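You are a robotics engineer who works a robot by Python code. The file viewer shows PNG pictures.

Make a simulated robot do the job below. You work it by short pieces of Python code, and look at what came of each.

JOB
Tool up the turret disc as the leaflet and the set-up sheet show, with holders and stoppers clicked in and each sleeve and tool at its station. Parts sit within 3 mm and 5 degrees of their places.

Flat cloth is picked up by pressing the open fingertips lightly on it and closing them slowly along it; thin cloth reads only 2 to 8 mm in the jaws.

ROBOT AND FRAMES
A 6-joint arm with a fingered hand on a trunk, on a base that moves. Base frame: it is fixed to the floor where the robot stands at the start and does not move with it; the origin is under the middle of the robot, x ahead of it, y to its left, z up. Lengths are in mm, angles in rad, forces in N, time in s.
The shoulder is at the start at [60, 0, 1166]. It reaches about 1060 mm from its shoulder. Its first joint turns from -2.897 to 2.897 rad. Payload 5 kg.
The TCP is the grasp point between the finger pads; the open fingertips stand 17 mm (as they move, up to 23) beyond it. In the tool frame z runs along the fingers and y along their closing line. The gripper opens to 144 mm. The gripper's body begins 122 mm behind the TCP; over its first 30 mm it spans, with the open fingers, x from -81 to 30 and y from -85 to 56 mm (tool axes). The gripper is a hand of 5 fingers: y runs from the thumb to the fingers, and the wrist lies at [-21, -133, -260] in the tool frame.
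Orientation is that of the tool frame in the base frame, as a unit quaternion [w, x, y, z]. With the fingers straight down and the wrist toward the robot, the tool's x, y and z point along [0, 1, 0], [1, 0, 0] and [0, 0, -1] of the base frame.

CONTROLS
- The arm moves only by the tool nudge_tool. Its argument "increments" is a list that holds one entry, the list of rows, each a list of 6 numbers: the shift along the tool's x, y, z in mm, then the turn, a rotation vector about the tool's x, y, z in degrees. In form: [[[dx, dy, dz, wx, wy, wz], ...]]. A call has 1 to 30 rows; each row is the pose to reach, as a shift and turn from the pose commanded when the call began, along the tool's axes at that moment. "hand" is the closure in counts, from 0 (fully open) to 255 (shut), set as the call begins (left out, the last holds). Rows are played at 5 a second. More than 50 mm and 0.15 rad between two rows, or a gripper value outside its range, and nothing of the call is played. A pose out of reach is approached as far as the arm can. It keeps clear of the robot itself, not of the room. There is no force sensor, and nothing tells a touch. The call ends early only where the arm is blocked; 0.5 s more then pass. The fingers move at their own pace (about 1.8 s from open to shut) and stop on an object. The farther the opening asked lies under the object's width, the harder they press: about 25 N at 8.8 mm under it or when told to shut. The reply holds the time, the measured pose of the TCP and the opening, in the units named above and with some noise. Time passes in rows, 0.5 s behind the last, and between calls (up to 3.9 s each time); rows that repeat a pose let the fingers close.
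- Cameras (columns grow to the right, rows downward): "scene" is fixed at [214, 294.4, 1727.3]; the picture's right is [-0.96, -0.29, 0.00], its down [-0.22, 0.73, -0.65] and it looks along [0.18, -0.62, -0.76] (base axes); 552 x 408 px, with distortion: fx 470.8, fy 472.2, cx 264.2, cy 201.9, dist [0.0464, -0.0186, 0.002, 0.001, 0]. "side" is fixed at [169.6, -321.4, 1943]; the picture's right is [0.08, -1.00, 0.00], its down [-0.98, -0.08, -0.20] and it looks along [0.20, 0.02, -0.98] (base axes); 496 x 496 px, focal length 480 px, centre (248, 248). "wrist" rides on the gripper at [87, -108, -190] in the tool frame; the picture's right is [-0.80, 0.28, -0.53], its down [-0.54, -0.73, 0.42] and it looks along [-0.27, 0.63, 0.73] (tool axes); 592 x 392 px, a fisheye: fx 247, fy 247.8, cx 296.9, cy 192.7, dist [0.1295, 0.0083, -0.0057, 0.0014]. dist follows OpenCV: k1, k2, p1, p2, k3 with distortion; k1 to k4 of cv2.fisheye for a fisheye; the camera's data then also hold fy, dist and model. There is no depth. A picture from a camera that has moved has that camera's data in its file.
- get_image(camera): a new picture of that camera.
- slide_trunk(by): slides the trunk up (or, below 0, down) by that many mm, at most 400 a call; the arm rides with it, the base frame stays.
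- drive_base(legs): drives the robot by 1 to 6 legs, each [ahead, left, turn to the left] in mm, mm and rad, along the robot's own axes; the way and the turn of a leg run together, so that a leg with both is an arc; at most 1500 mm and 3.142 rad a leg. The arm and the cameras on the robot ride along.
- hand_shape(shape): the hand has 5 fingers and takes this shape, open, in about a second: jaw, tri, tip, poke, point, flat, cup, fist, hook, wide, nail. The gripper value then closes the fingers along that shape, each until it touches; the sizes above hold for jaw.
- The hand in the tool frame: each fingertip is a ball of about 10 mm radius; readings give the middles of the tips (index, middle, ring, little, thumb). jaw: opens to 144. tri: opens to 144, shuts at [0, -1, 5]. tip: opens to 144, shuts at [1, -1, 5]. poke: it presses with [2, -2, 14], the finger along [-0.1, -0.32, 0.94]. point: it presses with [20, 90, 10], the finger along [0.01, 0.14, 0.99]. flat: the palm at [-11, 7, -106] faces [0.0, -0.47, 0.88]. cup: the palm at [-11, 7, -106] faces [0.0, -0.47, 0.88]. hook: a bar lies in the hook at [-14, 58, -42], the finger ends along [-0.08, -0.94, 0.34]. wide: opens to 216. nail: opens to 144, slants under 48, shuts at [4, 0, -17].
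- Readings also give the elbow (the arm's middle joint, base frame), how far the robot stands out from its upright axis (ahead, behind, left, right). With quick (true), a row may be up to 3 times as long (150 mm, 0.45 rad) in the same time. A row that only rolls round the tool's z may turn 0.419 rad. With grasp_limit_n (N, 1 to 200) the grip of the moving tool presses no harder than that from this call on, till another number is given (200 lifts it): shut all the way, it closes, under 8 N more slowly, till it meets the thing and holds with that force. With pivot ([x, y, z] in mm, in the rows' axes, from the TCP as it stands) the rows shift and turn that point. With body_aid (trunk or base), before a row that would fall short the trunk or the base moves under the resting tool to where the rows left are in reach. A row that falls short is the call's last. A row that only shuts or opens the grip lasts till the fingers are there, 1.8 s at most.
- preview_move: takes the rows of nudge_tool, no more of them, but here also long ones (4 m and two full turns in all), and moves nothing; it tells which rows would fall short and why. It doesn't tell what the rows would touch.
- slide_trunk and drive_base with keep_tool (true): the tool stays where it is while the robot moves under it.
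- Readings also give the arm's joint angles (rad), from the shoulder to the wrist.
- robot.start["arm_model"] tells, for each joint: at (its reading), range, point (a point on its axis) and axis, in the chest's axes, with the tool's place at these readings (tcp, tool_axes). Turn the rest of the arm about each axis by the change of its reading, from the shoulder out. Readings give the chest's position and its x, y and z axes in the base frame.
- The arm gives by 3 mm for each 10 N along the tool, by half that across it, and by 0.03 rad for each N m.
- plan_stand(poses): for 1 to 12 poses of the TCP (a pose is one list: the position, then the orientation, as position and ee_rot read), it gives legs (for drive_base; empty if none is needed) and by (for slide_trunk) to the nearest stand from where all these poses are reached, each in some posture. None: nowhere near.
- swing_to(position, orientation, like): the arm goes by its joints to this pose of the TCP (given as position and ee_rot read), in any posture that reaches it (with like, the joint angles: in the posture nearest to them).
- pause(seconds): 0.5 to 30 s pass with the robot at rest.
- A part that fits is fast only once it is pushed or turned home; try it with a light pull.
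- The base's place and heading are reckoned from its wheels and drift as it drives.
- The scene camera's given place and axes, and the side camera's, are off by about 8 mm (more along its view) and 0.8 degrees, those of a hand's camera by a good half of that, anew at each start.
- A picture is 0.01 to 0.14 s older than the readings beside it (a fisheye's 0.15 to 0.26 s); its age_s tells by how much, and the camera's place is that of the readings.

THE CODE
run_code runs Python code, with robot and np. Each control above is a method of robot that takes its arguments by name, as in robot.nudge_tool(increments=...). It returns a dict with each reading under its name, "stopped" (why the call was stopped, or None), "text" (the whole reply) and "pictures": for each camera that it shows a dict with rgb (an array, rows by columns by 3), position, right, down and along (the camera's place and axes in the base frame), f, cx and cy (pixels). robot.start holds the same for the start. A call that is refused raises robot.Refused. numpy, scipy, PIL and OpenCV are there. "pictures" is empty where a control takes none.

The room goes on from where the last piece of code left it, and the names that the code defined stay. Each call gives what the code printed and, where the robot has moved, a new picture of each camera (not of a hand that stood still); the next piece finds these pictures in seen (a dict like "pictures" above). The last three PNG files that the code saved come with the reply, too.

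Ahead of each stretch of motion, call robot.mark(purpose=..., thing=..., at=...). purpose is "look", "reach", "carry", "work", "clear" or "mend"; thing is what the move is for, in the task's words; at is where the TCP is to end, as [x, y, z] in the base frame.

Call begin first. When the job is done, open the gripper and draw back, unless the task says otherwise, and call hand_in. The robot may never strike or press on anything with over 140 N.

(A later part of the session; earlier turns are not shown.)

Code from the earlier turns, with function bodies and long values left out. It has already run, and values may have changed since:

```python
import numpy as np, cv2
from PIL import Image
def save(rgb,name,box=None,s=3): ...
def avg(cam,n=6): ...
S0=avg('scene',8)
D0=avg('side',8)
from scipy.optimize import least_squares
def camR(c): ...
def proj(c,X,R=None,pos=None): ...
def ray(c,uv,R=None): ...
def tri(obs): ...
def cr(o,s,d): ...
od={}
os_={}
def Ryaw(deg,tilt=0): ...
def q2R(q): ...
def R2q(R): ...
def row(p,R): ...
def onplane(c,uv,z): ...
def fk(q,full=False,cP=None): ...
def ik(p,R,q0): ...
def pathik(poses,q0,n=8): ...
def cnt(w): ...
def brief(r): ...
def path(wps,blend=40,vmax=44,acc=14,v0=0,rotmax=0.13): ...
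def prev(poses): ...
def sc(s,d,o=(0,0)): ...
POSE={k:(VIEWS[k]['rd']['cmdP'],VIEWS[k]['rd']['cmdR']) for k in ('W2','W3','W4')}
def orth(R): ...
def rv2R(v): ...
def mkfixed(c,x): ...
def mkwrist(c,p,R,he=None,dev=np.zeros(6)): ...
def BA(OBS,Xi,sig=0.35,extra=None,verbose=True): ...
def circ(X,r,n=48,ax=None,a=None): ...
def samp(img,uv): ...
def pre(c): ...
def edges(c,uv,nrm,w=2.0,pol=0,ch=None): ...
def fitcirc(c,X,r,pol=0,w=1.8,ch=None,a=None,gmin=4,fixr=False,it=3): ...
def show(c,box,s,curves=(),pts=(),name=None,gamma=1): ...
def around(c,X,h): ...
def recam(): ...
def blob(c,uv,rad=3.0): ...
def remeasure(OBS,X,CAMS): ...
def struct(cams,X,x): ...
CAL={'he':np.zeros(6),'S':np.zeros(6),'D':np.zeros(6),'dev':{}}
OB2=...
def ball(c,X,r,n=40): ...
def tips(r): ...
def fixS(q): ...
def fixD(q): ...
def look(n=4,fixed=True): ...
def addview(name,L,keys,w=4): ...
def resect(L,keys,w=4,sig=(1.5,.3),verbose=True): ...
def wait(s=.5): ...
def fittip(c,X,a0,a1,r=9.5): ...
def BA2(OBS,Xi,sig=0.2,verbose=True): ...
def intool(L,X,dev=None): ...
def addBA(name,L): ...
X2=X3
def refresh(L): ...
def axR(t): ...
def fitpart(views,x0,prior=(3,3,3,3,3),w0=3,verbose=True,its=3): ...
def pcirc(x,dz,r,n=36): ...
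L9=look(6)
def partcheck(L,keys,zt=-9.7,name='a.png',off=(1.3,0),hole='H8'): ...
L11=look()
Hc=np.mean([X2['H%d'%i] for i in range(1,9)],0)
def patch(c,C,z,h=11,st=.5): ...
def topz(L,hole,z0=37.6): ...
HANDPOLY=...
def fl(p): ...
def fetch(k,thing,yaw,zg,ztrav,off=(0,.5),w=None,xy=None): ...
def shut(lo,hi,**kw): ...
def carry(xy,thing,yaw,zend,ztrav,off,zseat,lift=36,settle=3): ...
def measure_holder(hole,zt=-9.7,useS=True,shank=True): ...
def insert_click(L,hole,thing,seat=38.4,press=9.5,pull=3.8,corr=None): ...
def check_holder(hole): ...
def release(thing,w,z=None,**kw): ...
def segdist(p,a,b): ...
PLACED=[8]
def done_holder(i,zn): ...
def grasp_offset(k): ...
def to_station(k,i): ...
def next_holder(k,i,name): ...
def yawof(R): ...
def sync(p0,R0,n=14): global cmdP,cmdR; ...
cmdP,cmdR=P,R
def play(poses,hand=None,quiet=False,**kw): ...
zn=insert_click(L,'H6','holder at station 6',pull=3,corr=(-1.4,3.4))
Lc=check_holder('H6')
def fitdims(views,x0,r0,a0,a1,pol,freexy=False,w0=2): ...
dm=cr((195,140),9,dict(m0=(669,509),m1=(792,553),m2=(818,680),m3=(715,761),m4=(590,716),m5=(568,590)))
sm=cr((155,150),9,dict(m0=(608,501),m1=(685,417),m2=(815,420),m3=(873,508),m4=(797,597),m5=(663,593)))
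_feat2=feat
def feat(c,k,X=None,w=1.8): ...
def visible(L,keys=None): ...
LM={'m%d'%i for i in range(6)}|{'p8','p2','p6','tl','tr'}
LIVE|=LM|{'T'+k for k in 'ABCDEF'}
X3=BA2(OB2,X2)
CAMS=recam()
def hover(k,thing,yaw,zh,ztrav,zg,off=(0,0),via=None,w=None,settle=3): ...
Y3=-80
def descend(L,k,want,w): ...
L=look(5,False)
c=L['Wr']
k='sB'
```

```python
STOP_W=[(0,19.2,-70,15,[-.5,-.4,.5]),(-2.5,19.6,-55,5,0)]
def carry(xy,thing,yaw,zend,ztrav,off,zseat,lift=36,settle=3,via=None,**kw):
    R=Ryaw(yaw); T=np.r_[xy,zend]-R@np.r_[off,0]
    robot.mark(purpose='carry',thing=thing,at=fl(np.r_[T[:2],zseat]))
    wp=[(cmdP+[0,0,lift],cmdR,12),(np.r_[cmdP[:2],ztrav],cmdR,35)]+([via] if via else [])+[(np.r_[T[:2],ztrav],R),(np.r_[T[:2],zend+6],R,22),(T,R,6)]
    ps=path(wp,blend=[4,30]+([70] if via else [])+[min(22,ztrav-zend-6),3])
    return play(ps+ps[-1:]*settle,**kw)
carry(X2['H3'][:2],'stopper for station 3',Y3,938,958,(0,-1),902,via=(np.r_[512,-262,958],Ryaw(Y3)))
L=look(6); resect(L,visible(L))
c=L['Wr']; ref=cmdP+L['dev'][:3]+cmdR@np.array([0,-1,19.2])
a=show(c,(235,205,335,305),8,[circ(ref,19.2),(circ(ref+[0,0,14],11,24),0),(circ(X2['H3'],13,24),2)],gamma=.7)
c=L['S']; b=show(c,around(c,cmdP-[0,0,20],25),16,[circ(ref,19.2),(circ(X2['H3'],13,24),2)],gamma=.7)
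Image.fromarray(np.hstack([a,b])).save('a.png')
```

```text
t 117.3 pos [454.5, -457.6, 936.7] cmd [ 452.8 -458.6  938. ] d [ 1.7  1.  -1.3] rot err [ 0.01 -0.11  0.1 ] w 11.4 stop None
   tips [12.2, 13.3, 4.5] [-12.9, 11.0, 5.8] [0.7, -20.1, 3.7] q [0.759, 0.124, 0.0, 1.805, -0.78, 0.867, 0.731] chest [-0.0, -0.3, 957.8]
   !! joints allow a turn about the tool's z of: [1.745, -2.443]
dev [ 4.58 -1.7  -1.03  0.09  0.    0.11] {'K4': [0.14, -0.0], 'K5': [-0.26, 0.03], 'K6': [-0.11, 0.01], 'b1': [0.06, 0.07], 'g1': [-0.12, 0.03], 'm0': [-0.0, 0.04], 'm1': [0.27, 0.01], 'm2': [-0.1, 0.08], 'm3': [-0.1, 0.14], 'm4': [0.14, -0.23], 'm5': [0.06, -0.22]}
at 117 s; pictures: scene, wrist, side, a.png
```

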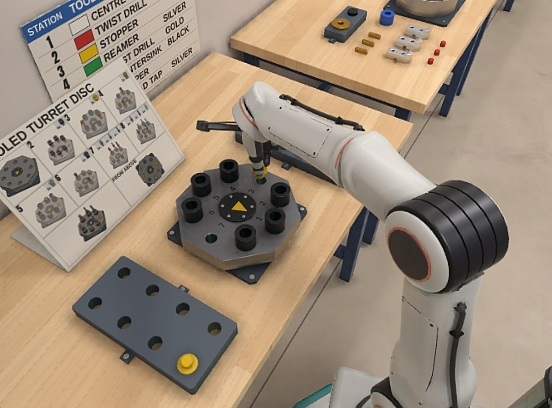

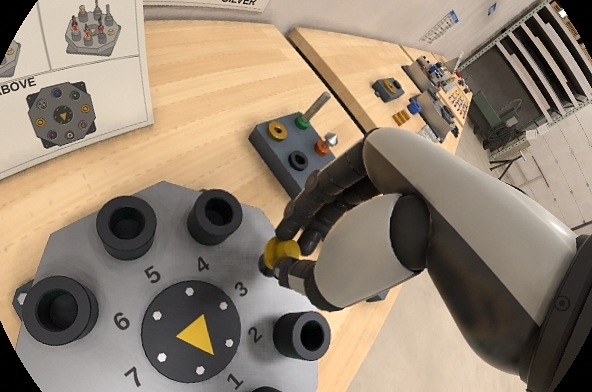

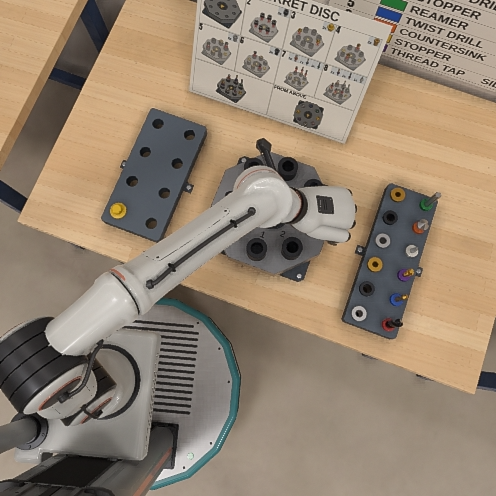

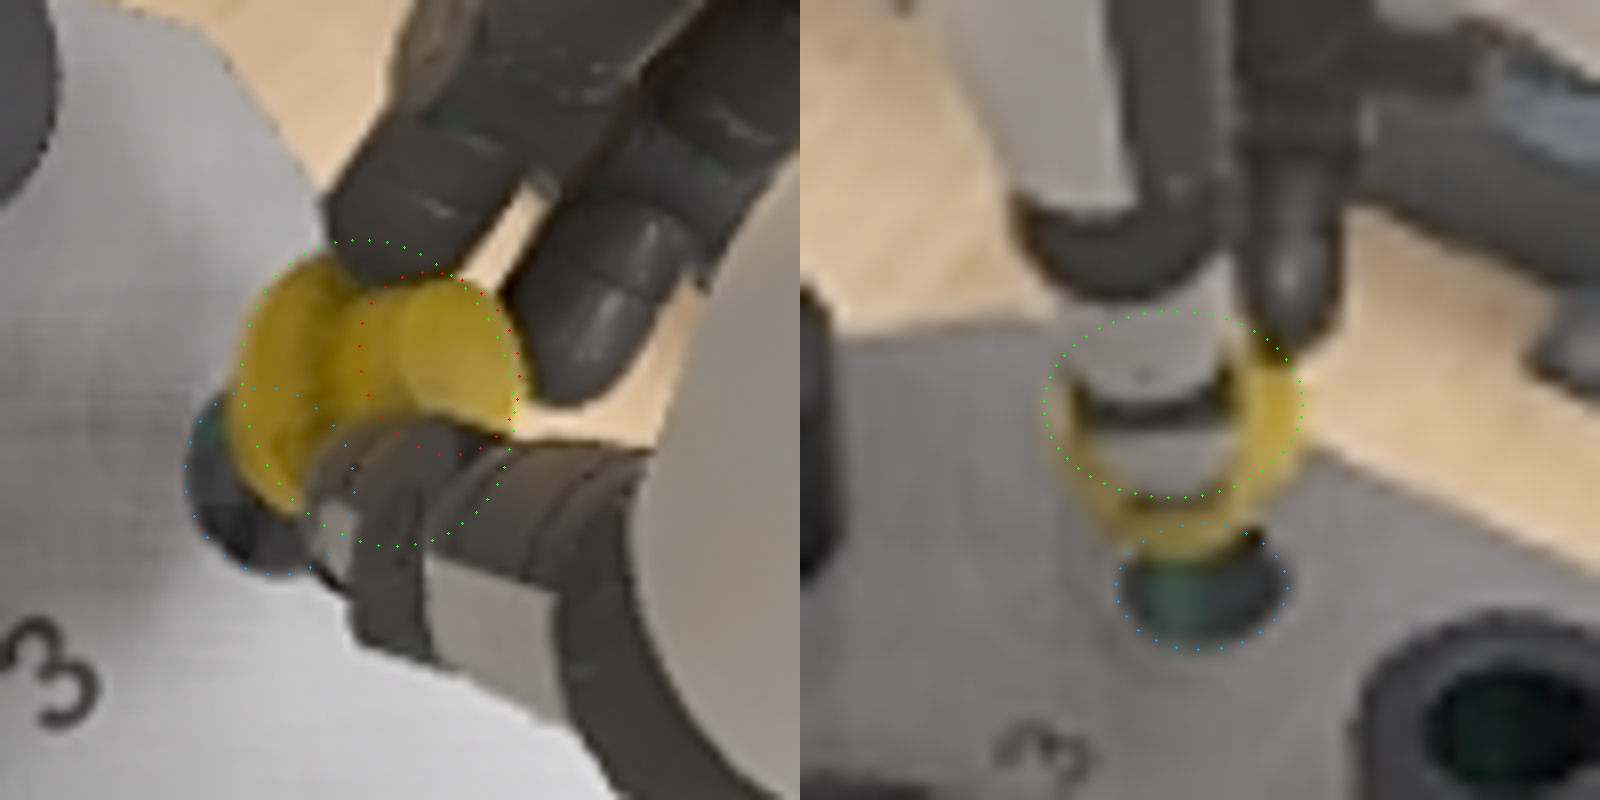

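```python
LS3=L
CAMS=recam()
for Lx in (L9,L11): refresh(Lx); resect(Lx,['hA','hB','hC','hD','hE','sA','sB','H6','H7','v1','g2','b2','v2','p8','tr'],sig=(4,.4),verbose=False)
V=[CAMS['W3'],CAMS['W4'],CAMS['W6'],CAMS['W7'],L9['Wr'],L11['Wr'],CAMS['W8']]
k='sA'
V=[CAMS['W3'],CAMS['W4'],CAMS['W6'],L9['Wr'],CAMS['W8']]
print(X2[k])
print('top face',fitdims(V,X2[k]+[0,0,15.5],9,-180,180,-1,w0=1.2))
print('chamfer low',fitdims(V,X2[k]+[0,0,13.5],11,-70,70,-1,w0=1.2))
print('knob base',fitdims(V,X2[k]+[0,0,1.5],11,-70,70,1,w0=1.5))
print('flange top',fitdims(V,X2[k]+[0,0,1],18.6,-180,180,-1,w0=1.2))
print('flange near silhouette',fitdims(V,X2[k]+[0,0,-2],19,-70,70,[-.5,-.4,.9],w0=1.5))
c=L['Wr']
a=show(c,(250,222,314,286),14,gamma=1.0); 
im=np.asarray(c['rgb'])[222:286,250:314,0]; im=np.clip((im-90)*3,0,255).astype(np.uint8); im=np.array(Image.fromarray(im).resize((896,896),Image.BICUBIC))
Image.fromarray(np.hstack([a,np.dstack([im]*3)])).save('a.png')
c=L['S']; show(c,around(c,cmdP-[0,0,20],18),24,name='b.png',gamma=1.0);
```

```text
[456.229   1.349 856.424]
top face (array([456.23,   1.34, 872.89,   9.14]), 0.22)
chamfer low (array([456.23,   1.35, 870.14,  10.77]), 0.11)
knob base (array([456.23,   1.35, 858.75,  11.16]), 0.14)
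flange top (array([456.23,   1.35, 856.6 ,  18.99]), 0.1)
flange near silhouette (array([456.22,   1.35, 853.87,  18.76]), 0.1)
at 117 s; pictures: a.png, b.png
```

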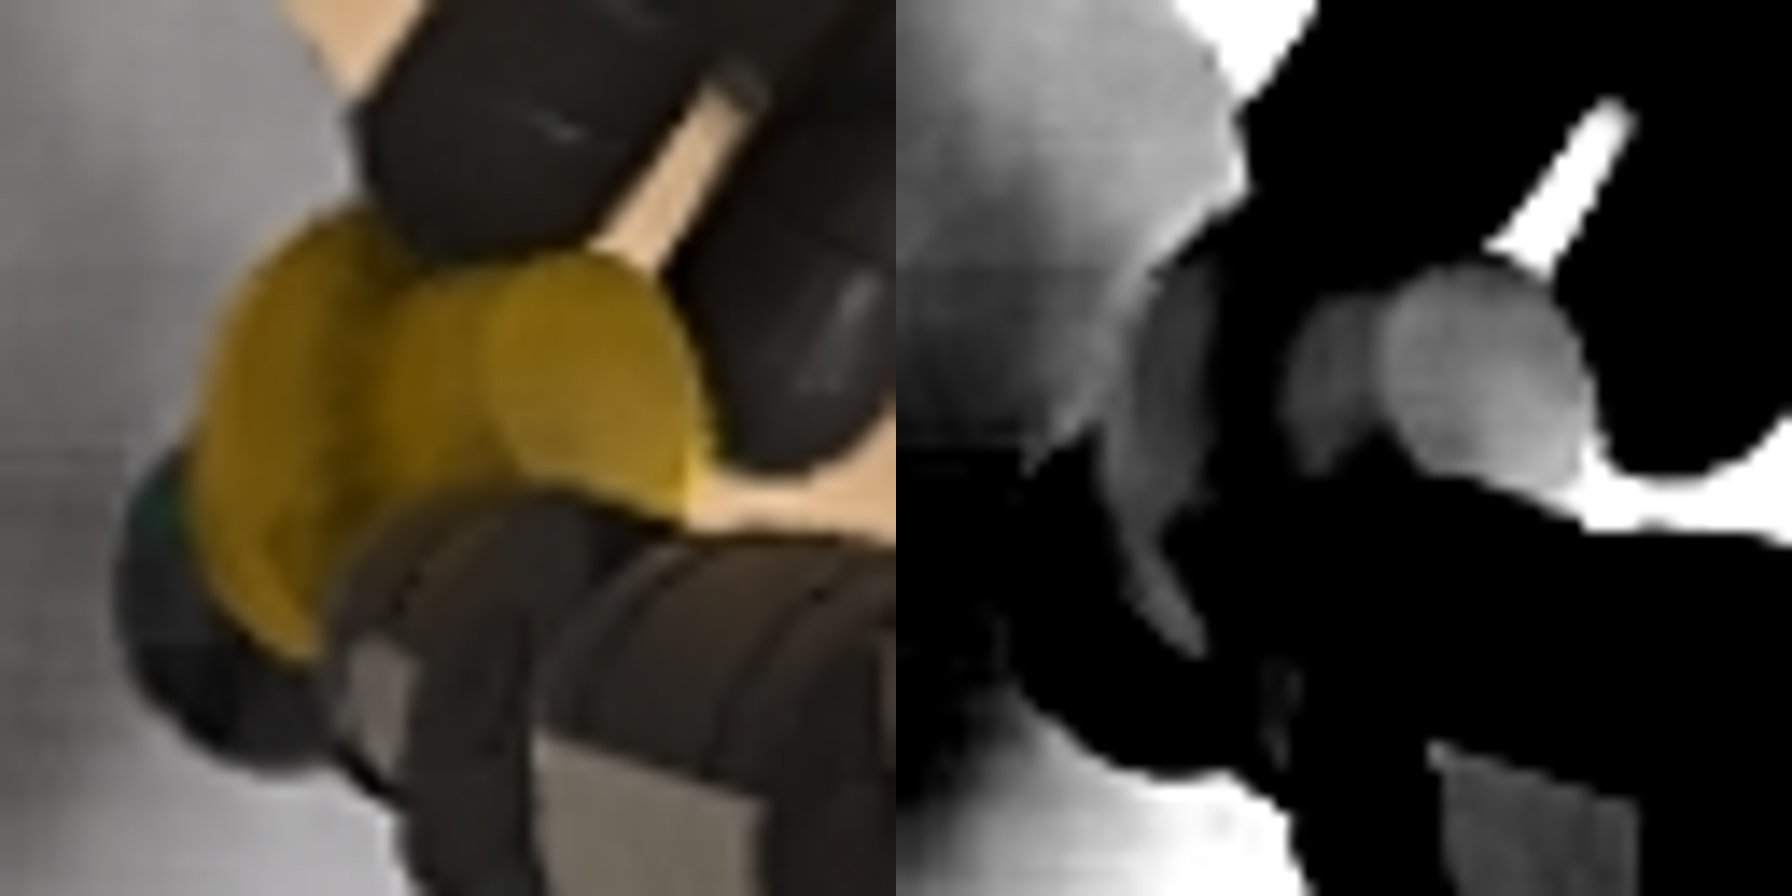

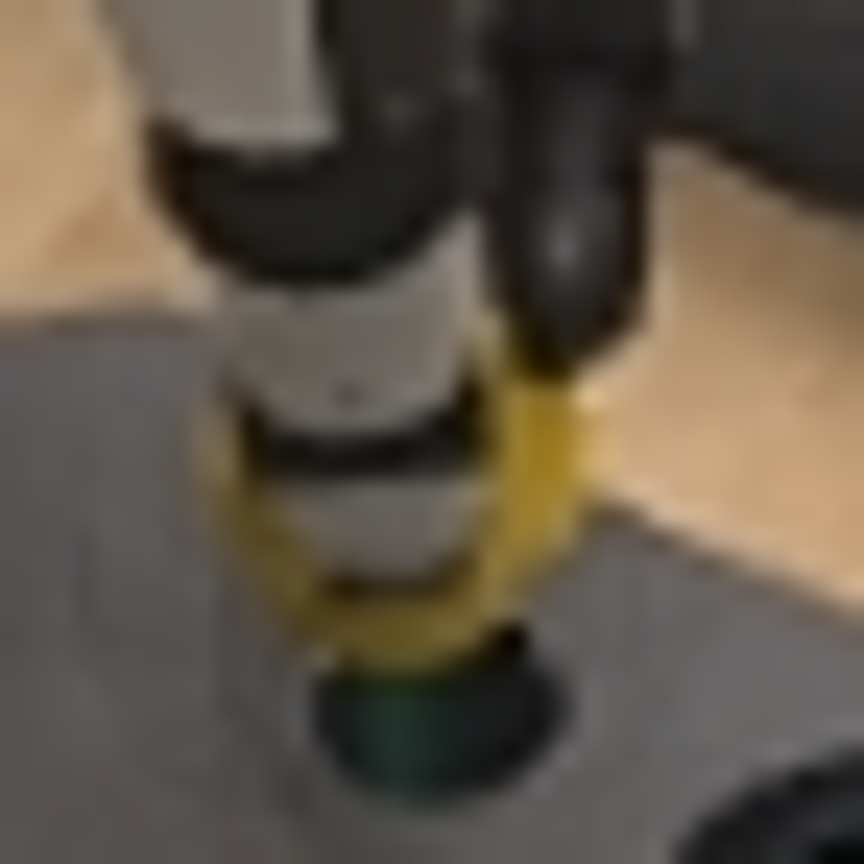

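```python
YEL=[-.3,-.25,.9]
STOP_W=[(16.4,9.1,-215,5,-1),(-2.6,18.8,-80,15,YEL)]
STOP_W=[(16.4,9.1,-70,5,[-.6,-.6,0]),(16.4,9.1,-215,-95,YEL),(-2.6,18.8,-80,15,YEL)]
STOP_S=[(-1,19,55,100,YEL),(-1,19,-100,-55,YEL)]
def stopfit(L,zt,hole,useS=True,name='a.png',shank=20):
    x0=np.r_[cmdP+L['dev'][:3]+cmdR@np.array([0,-1,zt]),0,0]
    xw,M=fitpart([(L['Wr'],STOP_W,1)],x0,prior=(3,3,1,6,6),w0=3)
    xp=xw
    if useS: xp,M=fitpart([(L['Wr'],STOP_W,1),(L['S'],STOP_S,1)],xw,prior=(3,3,1,6,6),w0=2)
    tip=xp[:3]+axR(xp[3:])@[0,0,-shank]
    print('in tool',intool(L,xp[:3]).round(2),'ref-hole',(xp[:3]-X2[hole]).round(2),'tip-hole',(tip-X2[hole]).round(2))
    cv=[pcirc(xp,16.4,9.1),pcirc(xp,-2.6,18.8),pcirc(xp,.8,19),(pcirc(xp,2.3,11.1,24),3),(pcirc(xp,-shank,12),0),(circ(X2[hole],13,24),2)]
    a=show(L['Wr'],(245,222,315,292),12,cv,gamma=.8); c=L['S']; b=show(c,around(c,cmdP-[0,0,25],21),20,cv,gamma=.8)
    Image.fromarray(np.hstack([a,b])).save(name); L['xp']=xp; L['tip']=tip; return xp
stopfit(L,19.2,'H3');
```

```text
part [ 457.43 -456.99  917.85    8.92   -4.31] (16.4, 9.1) n10 0.02/0.06; (16.4, 9.1) n13 -0.04/0.28; (-2.6, 18.8) n13 -0.05/0.43;
part [ 457.44 -456.82  917.95    9.25   -4.27] (16.4, 9.1) n10 0.02/0.06; (16.4, 9.1) n13 -0.06/0.27; (-2.6, 18.8) n13 -0.09/0.49; (-1, 19) n6 -0.21/0.19; (-1, 19) n4 -0.27/0.07;
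in tool [ 0.72 -3.38 19.03] ref-hole [ 4.86  0.8  36.93] tip-hole [ 6.34  4.01 17.25]
at 117 s; pictures: a.png
```

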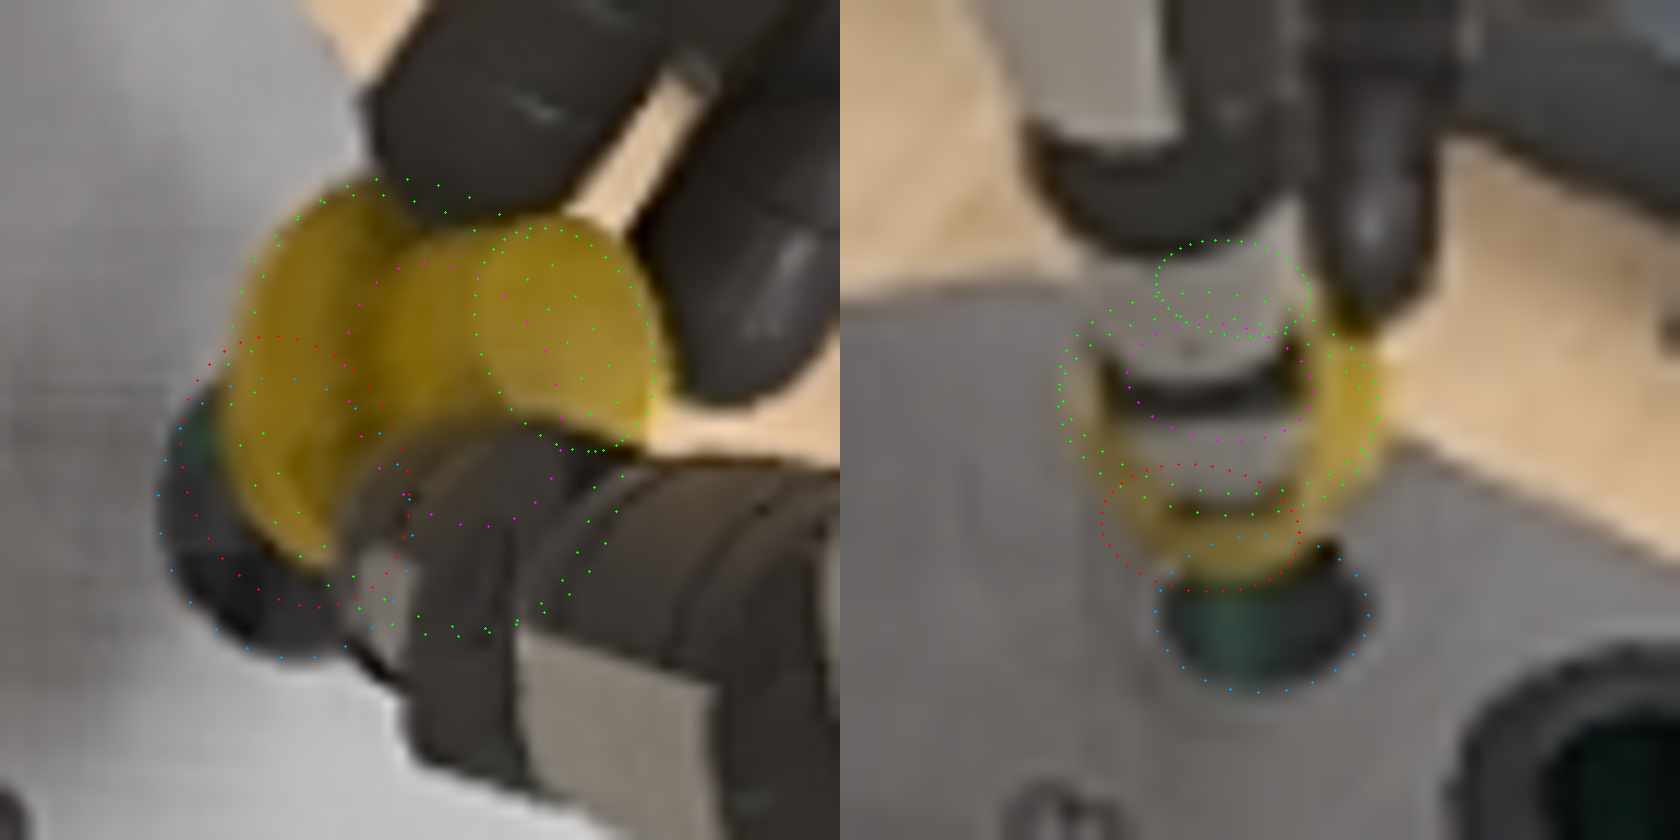

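```python
x0=np.r_[cmdP+L['dev'][:3]+cmdR@np.array([0,-1,19.2]),0,0]
for Ls in (16,18,20,22,24):
    SW=[(16.4,9.1,-70,5,[-.6,-.6,0]),(16.4,9.1,-200,-120,YEL),(-2.0,19,-92,-52,YEL),(-Ls,12,-55,22,YEL)]
    SS=[(-1,19,55,100,YEL),(-1,19,-100,-55,YEL),(-Ls,12,-45,45,YEL)]
    xp,M=fitpart([(L['Wr'],SW,1),(L['S'],SS,1)],x0,prior=(3,3,1,6,6),w0=3)
    print(Ls,'tip-hole',(xp[:3]+axR(xp[3:])@[0,0,-Ls]-X2['H3']).round(2),'in tool',intool(L,xp[:3]).round(2))
    if Ls==20: xk=xp
xp=xk
cv=[pcirc(xp,16.4,9.1),pcirc(xp,-2.6,18.8),pcirc(xp,.8,19),(pcirc(xp,2.3,11.1,24),3),(pcirc(xp,-20,12),0),(circ(X2['H3'],13,24),2)]
a=show(L['Wr'],(245,222,315,292),12,cv,gamma=.8); c=L['S']; b=show(c,around(c,cmdP-[0,0,25],21),20,cv,gamma=.8)
Image.fromarray(np.hstack([a,b])).save('a.png')
im=np.asarray(L['Wr']['rgb'])[222:286,250:314]; g=im[...,0]+im[...,1]; g=np.clip((g-120)*2.2,0,255).astype(np.uint8)
Image.fromarray(g).resize((896,896),Image.BICUBIC).save('b.png')
```

```text
part [ 457.15 -458.77  916.73    6.36   -4.17] (16.4, 9.1) n9 0.02/0.11; (16.4, 9.1) n11 -0.90/0.56; (-2.0, 19) n6 0.11/0.06; (-16, 12) n11 0.22/0.73; (-1, 19) n6 0.02/0.04; (-1, 19) n2 -0.48/0.03; (-16, 12) n10 -0.24/0.14;
16 tip-hole [ 5.73  0.62 19.85] in tool [ 0.09 -1.51 20.24]
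part [ 455.11 -464.55  908.82    6.     -3.33] (16.4, 9.1) n9 0.06/0.36; (16.4, 9.1) n10 -0.30/0.47; (-2.0, 19) n6 0.29/0.14; (-18, 12) n11 -0.01/0.31; (-1, 19) n2 0.19/0.02; (-1, 19) n3 -0.21/0.10; (-18, 12) n12 -0.39/0.35;
18 tip-hole [ 3.57 -5.05  9.93] in tool [-2.94  3.83 28.14]
part [ 455.03 -464.44  910.16    2.54   -3.13] (16.4, 9.1) n9 -0.00/0.06; (16.4, 9.1) n11 -0.22/0.53; (-2.0, 19) n6 0.19/0.22; (-20, 12) n11 0.01/0.22; (-1, 19) n3 -0.15/0.02; (-20, 12) n12 -0.21/0.29;
20 tip-hole [ 3.54 -5.94  9.19] in tool [-3.    3.71 26.8 ]
part [ 455.18 -464.13  911.96    0.44   -2.2 ] (16.4, 9.1) n10 -0.01/0.05; (16.4, 9.1) n10 -0.05/0.19; (-2.0, 19) n6 0.11/0.37; (-22, 12) n11 0.04/0.15; (-1, 19) n3 -0.04/0.03; (-22, 12) n12 -0.14/0.25;
22 tip-hole [ 3.45 -6.34  8.96] in tool [-2.79  3.42 25.01]
part [ 455.32 -463.58  913.74   -1.61   -1.59] (16.4, 9.1) n9 -0.01/0.07; (16.4, 9.1) n8 -0.01/0.17; (-2.0, 19) n6 0.05/0.38; (-24, 12) n11 0.05/0.20; (-1, 19) n4 0.02/0.08; (-24, 12) n12 -0.12/0.25;
24 tip-hole [ 3.41 -6.63  8.74] in tool [-2.55  2.9  23.22]
at 117 s; pictures: a.png, b.png
```

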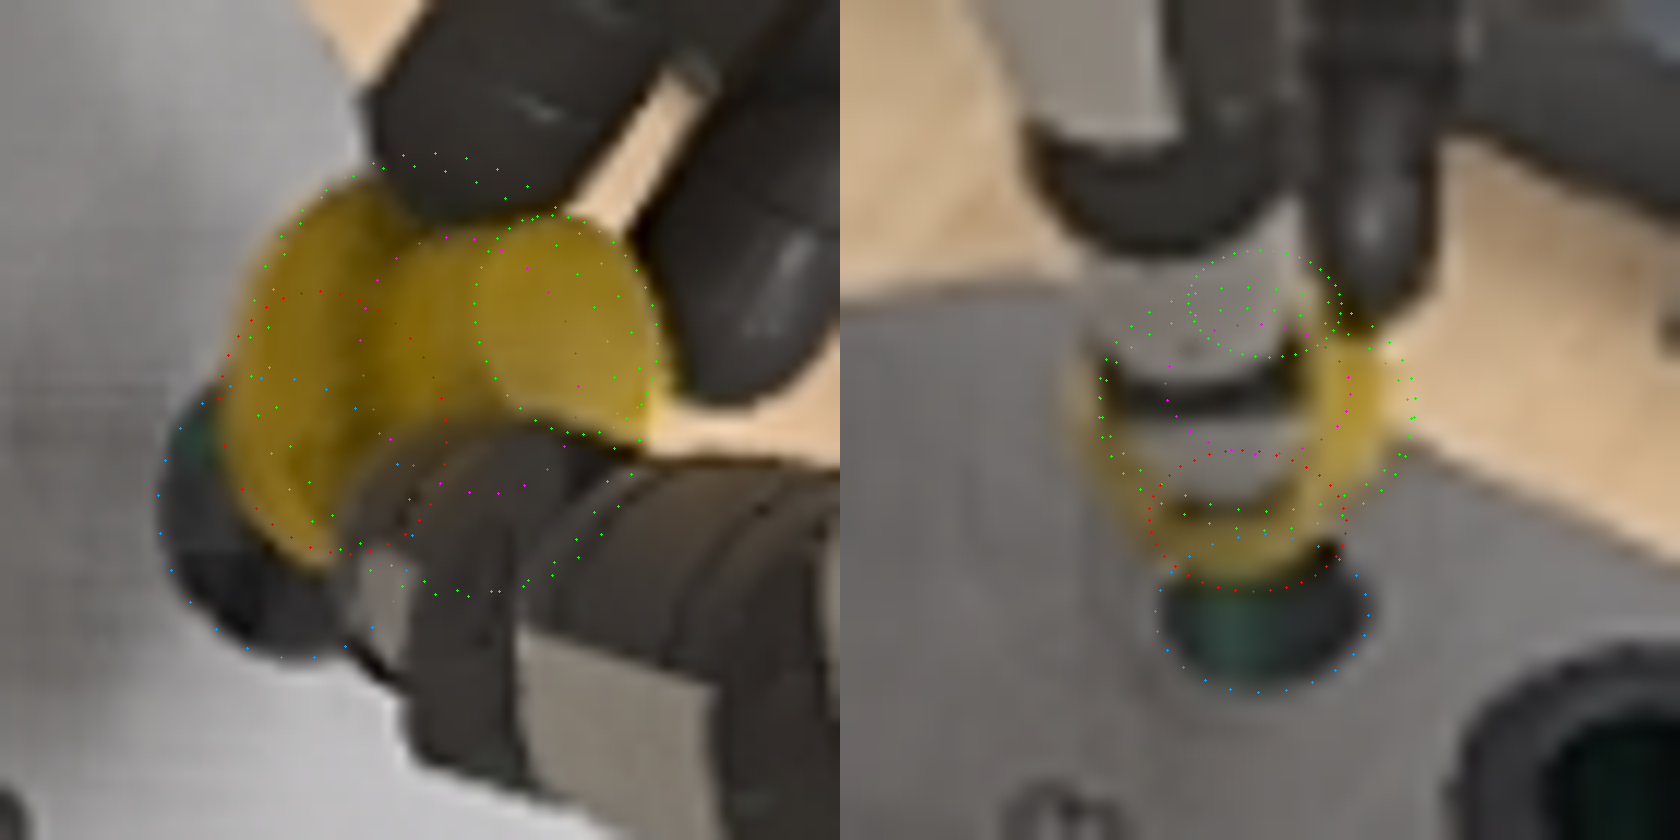

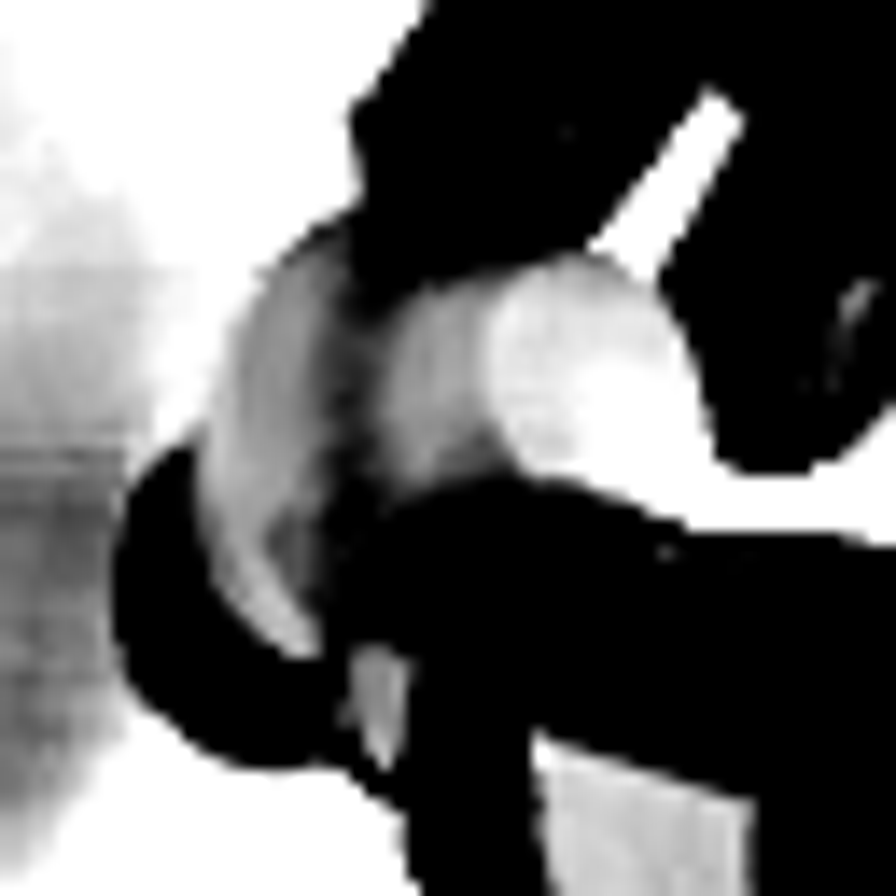

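```python
def hulls(c,x,solids):
    out=[]
    for prof in solids:
        P=np.vstack([pcirc(x,dz,r,40) for dz,r in prof]); out.append(cv2.convexHull((proj(c,P)*16).astype(np.float32)))
    return out
def sdist(H,uv): return np.array([min(-cv2.pointPolygonTest(h,(float(u*16),float(v*16)),True) for h in H)/16 for u,v in uv])
def snap(c,pts,centre,ch,w=1.2):
    pts=np.array(pts,float); n=pts-centre; n/=np.linalg.norm(n,axis=1)[:,None]
    d,g=edges(c,pts,n,w,0,ch); return np.where((g>3)[:,None],pts+n*d[:,None],pts)
def STOPS(Ls,rs=12.2): return [[(-2.6,18.8),(.8,19)],[(0,11),(13.8,10.9),(16.4,9.1)],[(-2,rs),(-Ls+1.2,rs),(-Ls,rs-1.2)]]
cw=L['Wr']; cs=L['S']; bs=around(cs,cmdP-[0,0,20],18)
pw=np.array([(320,222),(285,245),(250,280),(225,325),(207,375),(195,430),(188,480),(192,530),(207,575),(235,620),(270,652)])/14+[250,222]
pw=snap(cw,pw,np.array([283,253.]),None)
pk=np.array([(600,252),(640,270),(675,315),(697,370),(710,430),(695,490)])/14+[250,222]; pk=snap(cw,pk,np.array([292,249.]),None,.8)
pt=np.array([(500,305),(483,370),(497,430)])/14+[250,222]; pt=snap(cw,pt,np.array([292,249.]),[-.6,-.6,0])
psn=np.array([(195,440),(212,520),(340,668),(400,678),(460,662),(590,450),(572,520)])/24+bs[:2]
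psn=snap(cs,psn,np.array([390,470])/24+bs[:2],None,.7)
print(pw.round(1),pk.round(1),pt.round(1),psn.round(1))
def solve(Ls=None,tiltp=5,zp=1.0):
    def f(y):
        x=y[:5]; l=y[5] if Ls is None else Ls
        H=hulls(cw,x,STOPS(l)); o=intool(L,x[:3]+axR(x[3:])@[0,0,12])
        return np.r_[sdist(H,pw)/.4,sdist(H,pk)/.6,sdist(hulls(cw,x,[[(16.4,9.1)]]),pt)/.6,sdist(hulls(cs,x,STOPS(l)),psn)/.35,(o-[-.2,0,7.2])/[1.2,1.2,zp],x[3:]/tiltp,(y[5]-20)/10]
    s=least_squares(f,np.r_[x0,20],diff_step=None,x_scale=1,jac=lambda y:np.array([(f(y+e*.05)-f(y-e*.05))/.1 for e in np.eye(6)]).T)
    x=s.x[:5]; l=s.x[5] if Ls is None else Ls
    print('Ls %.1f cost %.1f'%(l,s.cost),'x',x.round(2),'knob in tool',intool(L,x[:3]+axR(x[3:])@[0,0,12]).round(2),'tip-hole',(x[:3]+axR(x[3:])@[0,0,-l]-X2['H3']).round(2))
    return x,l,s.fun
for l in (14,16,18,20,22): solve(l)
xp,Ls,res=solve(); print(res.round(1))
cv=[pcirc(xp,16.4,9.1),pcirc(xp,-2.6,18.8),pcirc(xp,.8,19),(pcirc(xp,2.3,11.1,24),3),(pcirc(xp,-Ls+1.2,12.2),3),(circ(X2['H3'],13,24),2)]
a=show(cw,(245,222,315,292),12,cv,np.vstack([pw,pk,pt]),gamma=.8); b=show(cs,around(cs,cmdP-[0,0,25],21),20,cv,psn,gamma=.8)
Image.fromarray(np.hstack([a,b])).save('a.png')
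```

```text
[[272.7 237.6]
 [270.4 239.5]
 [267.6 241.8]
 [266.  245.2]
 [264.9 248.8]
 [263.2 252.7]
 [263.5 256.3]
 [263.6 259.9]
 [264.8 263.1]
 [266.9 266.2]
 [269.5 268.3]] [[292.8 240.1]
 [295.8 241.2]
 [298.2 244.5]
 [300.  248.4]
 [301.1 252.9]
 [299.6 257. ]] [[285.6 243.7]
 [284.6 248.4]
 [285.8 252.6]] [[251.1 169.3]
 [252.2 172.6]
 [257.1 179. ]
 [259.7 179. ]
 [262.  178.2]
 [267.1 169.8]
 [267.1 172.7]]
Ls 14.0 cost 54.3 x [ 457.03 -457.78  916.08   12.31   -4.2 ] knob in tool [-1.16 -0.17  9.19] tip-hole [ 5.46  2.83 21.43]
Ls 16.0 cost 29.0 x [ 456.98 -458.71  916.28    9.65   -4.28] knob in tool [-1.3   0.2   8.89] tip-hole [ 5.59  1.59 19.53]
Ls 18.0 cost 17.0 x [ 456.95 -459.27  916.83    6.2    -3.43] knob in tool [-1.13  0.07  8.23] tip-hole [ 5.44  0.3  17.95]
Ls 20.0 cost 12.2 x [ 456.9  -459.66  917.34    3.27   -2.43] knob in tool [-0.93 -0.12  7.66] tip-hole [ 5.17 -0.9  16.37]
Ls 22.0 cost 11.7 x [ 456.89 -459.91  917.85    0.77   -1.42] knob in tool [-0.68 -0.35  7.12] tip-hole [ 4.85 -2.   14.84]
Ls 21.3 cost 11.3 x [ 456.9  -459.83  917.69    1.63   -1.63] knob in tool [-0.74 -0.26  7.28] tip-hole [ 4.92 -1.6  15.43]
[-0.3 -0.5  0.9  0.8  1.3  1.  -1.4 -0.7 -0.6 -0.2  0.2 -0.5  0.7 -0.1 -0.2  1.4  0.2 -0.6 -0.7 -0.9  1.3  0.8  2.   0.8  0.1 -1.1  1.6 -0.5 -0.2  0.1  0.3
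 -0.3  0.1]
at 117 s; pictures: a.png
```

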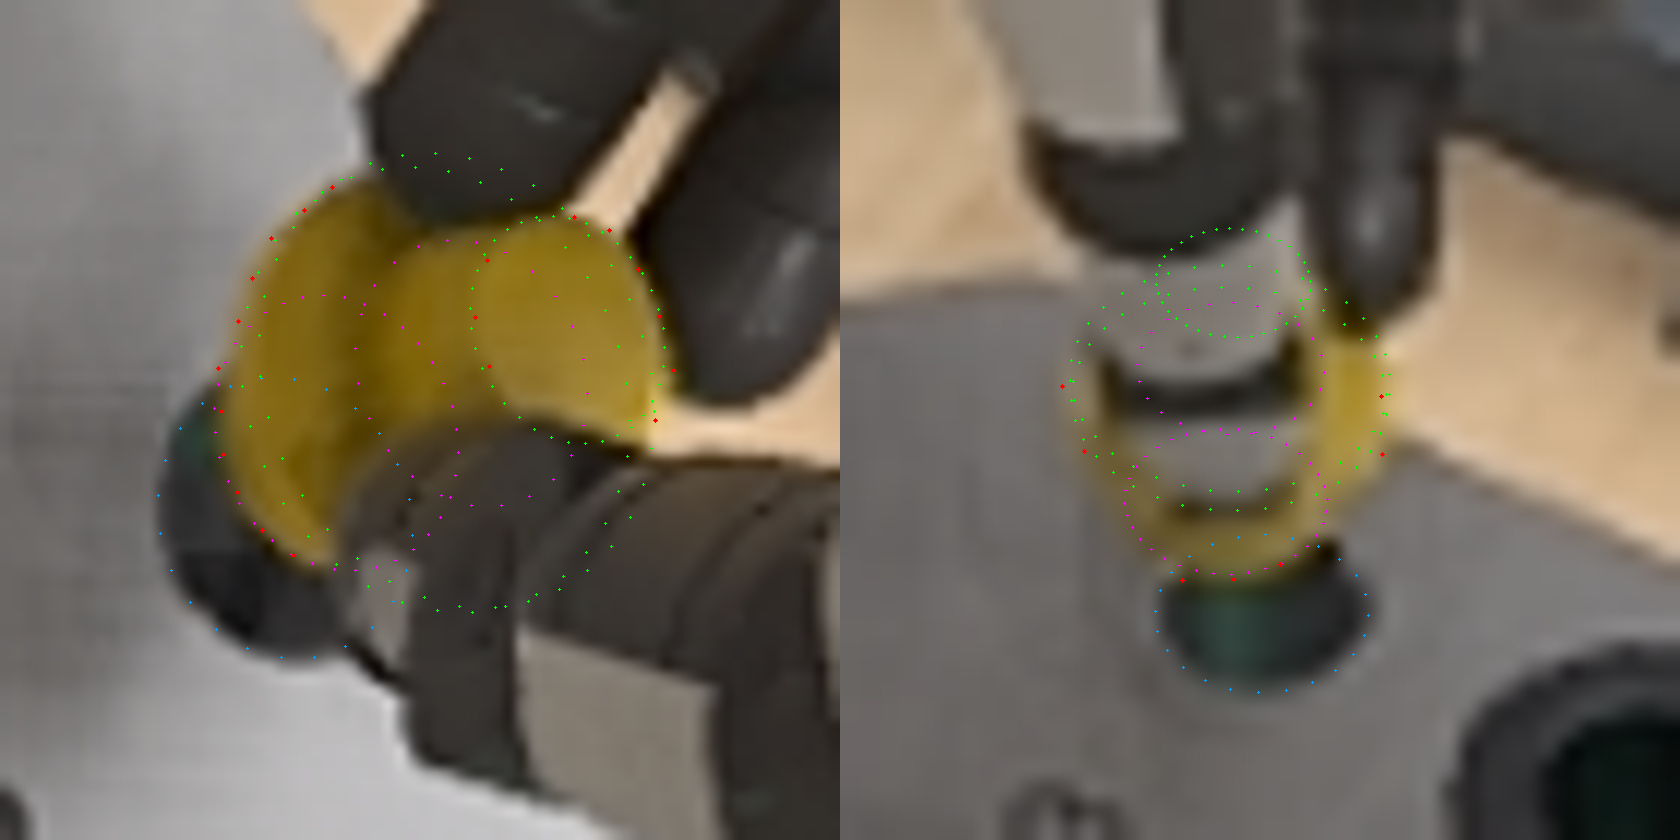

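```python
loc_t=intool(L,xp[:3]); loc_ax=(rv2R(np.radians(L['dev'][3:]))@L['R']).T@axR(xp[3:])[:,2]
ps=path([(cmdP+[-4.8,1.6,-5],cmdR,6),(cmdP+[-4.8,1.6,-11],cmdR,5)],blend=3)
r=play(ps+ps[-1:]*3)
L=look(6); resect(L,visible(L),sig=(3,.4))
def fromtool(L,t,ax):
    R=rv2R(np.radians(L['dev'][3:]))@L['R']; a=R@ax
    return np.r_[L['p']+L['dev'][:3]+R@t,-np.degrees(a[1]),np.degrees(a[0])]
def stopshow(L,xp,hole,Ls=21.3):
    tip=xp[:3]+axR(xp[3:])@[0,0,-Ls]; L['xp']=xp; L['tip']=tip
    print('ref-hole',(xp[:3]-X2[hole]).round(2),'tip-hole',(tip-X2[hole]).round(2))
    cv=[pcirc(xp,16.4,9.1),pcirc(xp,-2.6,18.8),(pcirc(xp,-Ls+1.2,12.2),3),(circ(X2[hole],13,24),2)]
    a=show(L['Wr'],(245,222,315,292),12,cv,gamma=.8); b=show(L['S'],around(L['S'],cmdP-[0,0,25],21),20,cv,gamma=.8)
    Image.fromarray(np.hstack([a,b])).save('a.png')
stopshow(L,fromtool(L,loc_t,loc_ax),'H3')
```

```text
t 118.6 pos [447.7, -456.9, 926.7] cmd [ 448. -457.  927.] d [-0.3  0.1 -0.3] rot err [ 0.01 -0.11  0.1 ] w 11.4 stop None
   tips [12.2, 13.3, 4.5] [-12.9, 11.0, 5.8] [0.7, -20.1, 3.7] q [0.764, 0.115, 0.0, 1.838, -0.784, 0.84, 0.752] chest [-0.0, -0.4, 957.8]
   !! joints allow a turn about the tool's z of: [1.92, -2.443]
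dev [ 2.   -0.14  0.35  0.14 -0.2   0.18] {'K4': [-0.02, 0.03], 'K5': [-0.07, -0.11], 'K6': [-0.18, 0.12], 'b1': [0.0, -0.03], 'g1': [-0.04, 0.11], 'm0': [-0.04, 0.12], 'm1': [0.46, 0.14], 'm2': [0.15, 0.12], 'm3': [-0.09, 0.05], 'm4': [-0.06, -0.37], 'm5': [0.03, -0.28]}
ref-hole [-2.99  0.97 27.06] tip-hole [-2.31  1.59  5.78]
at 119 s; pictures: scene, wrist, side, a.png
```

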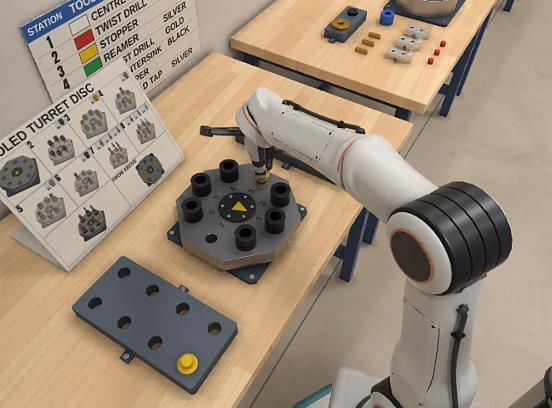

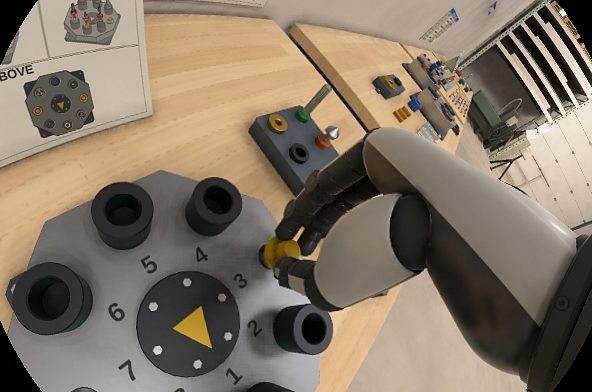

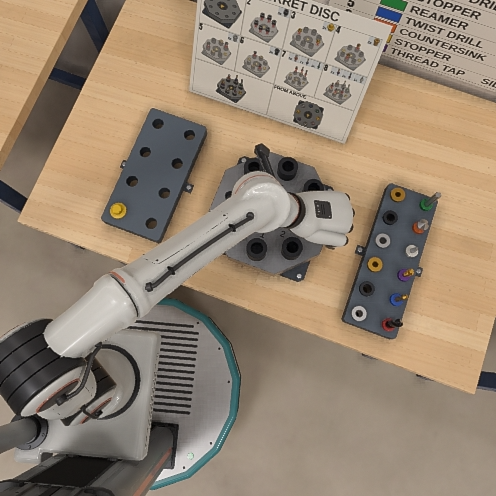

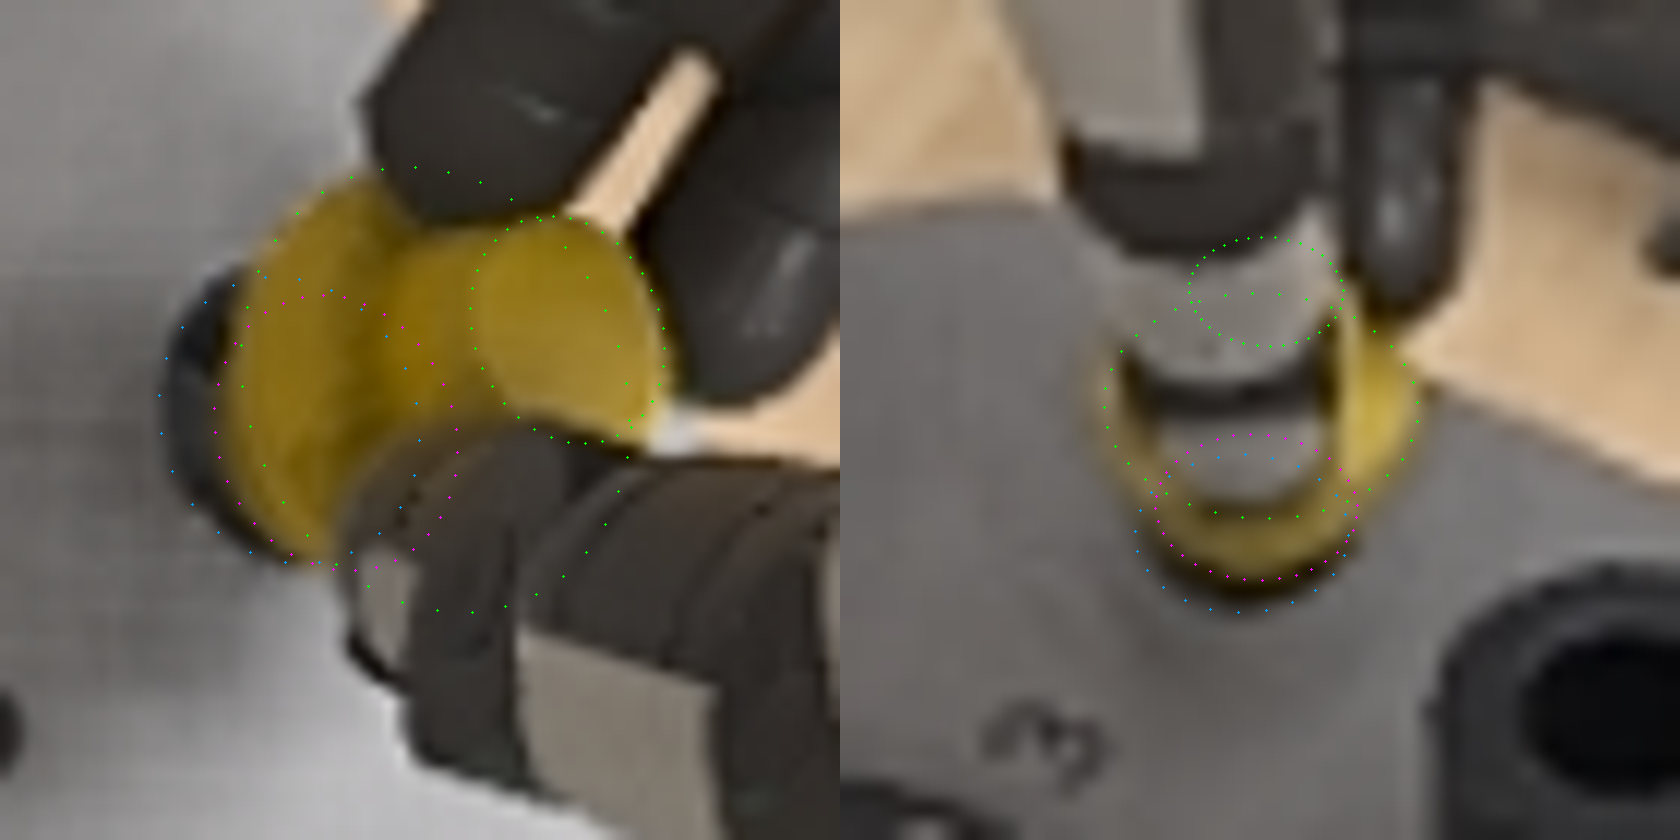

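```python
def insert_stopper(L,hole,thing,corr,seat=5.7,press=9,pull=2.5):
    xp=L['xp']; xy=cmdP[:2]+corr; zn=cmdP[2]-(xp[2]-X2[hole][2]-seat); z0=cmdP[2]; R=cmdR
    print('neutral z',round(zn,1))
    r=play([(np.r_[xy,z0-d],R) for d in (.5,2,4.5,8,12)])
    assert r['position'][2]-cmdP[2]<3.5,'resists'
    robot.mark(purpose='work',thing='click in the '+thing,at=fl(np.r_[xy,zn]))
    ps=path([(np.r_[xy,zn-press],R,3.5)]); r=play(ps+ps[-1:])
    r=play([(np.r_[xy,zn-2],R)]+[(np.r_[xy,zn+pull],R)]*3)
    return zn
zn=insert_stopper(L,'H3','stopper at station 3',np.array([2.0,-1.0]))
LIVE.discard('H3')
Lc=look(5); resect(Lc,visible(Lc),sig=(3,.4)); print('seated ref in tool',intool(Lc,X2['H3']+[0,0,5.7]))
stopshow(Lc,np.r_[X2['H3']+[0,0,5.7],0,0],'H3')
```

```text
neutral z 905.6
t 120.1 pos [450.3, -458.8, 915.0] cmd [ 450. -458.  915.] d [ 0.3 -0.8  0. ] rot err [ 0.02 -0.23  0.1 ] w 10.6 stop None
   tips [12.4, 14.1, 5.5] [-11.9, 11.2, 5.5] [0.7, -20.1, 3.7] q [0.766, 0.131, 0.0, 1.85, -0.792, 0.812, 0.782] chest [0.1, -0.5, 957.8]
   !! joints allow a turn about the tool's z of: [1.92, -0.349]
t 121.8 pos [451.7, -458.2, 903.6] cmd [ 450.  -458.   896.6] d [ 1.7 -0.2  7. ] rot err [-0.32 -0.26  0.1 ] w 11.0 stop None
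   tips [11.4, 11.6, 5.3] [-11.7, 10.8, 4.4] [-0.6, -21.3, 4.0] q [0.763, 0.143, 0.0, 1.869, -0.812, 0.777, 0.827] chest [0.5, -0.8, 958.2]
   !! joints allow a turn about the tool's z of: [1.92, -0.349]
t 122.9 pos [451.1, -458.5, 904.0] cmd [ 450.  -458.   908.1] d [ 1.1 -0.5 -4.1] rot err [0.34 0.03 0.1 ] w 10.4 stop None
   tips [11.4, 11.6, 5.3] [-13.5, 11.1, 6.4] [0.2, -19.7, 3.5] q [0.763, 0.143, 0.0, 1.861, -0.799, 0.794, 0.805] chest [0.7, -0.6, 957.5]
   !! joints allow a turn about the tool's z of: [1.92, -0.349]
dev [ 3.42 -0.37 -3.1   0.18  0.04  0.22] {'K4': [-0.09, -0.05], 'K5': [-0.04, -0.03], 'K6': [-0.19, -0.03], 'b1': [0.07, 0.07], 'g1': [-0.16, -0.06], 'm0': [-0.03, 0.01], 'm1': [0.45, 0.3], 'm2': [0.14, 0.44], 'm3': [-0.18, 0.04], 'm4': [0.0, -0.31], 'm5': [0.13, -0.28]}
seated ref in tool [-0.646 -0.825 18.33 ]
ref-hole [0.  0.  5.7] tip-hole [  0.    0.  -15.6]
at 123 s; pictures: scene, wrist, side, a.png
```

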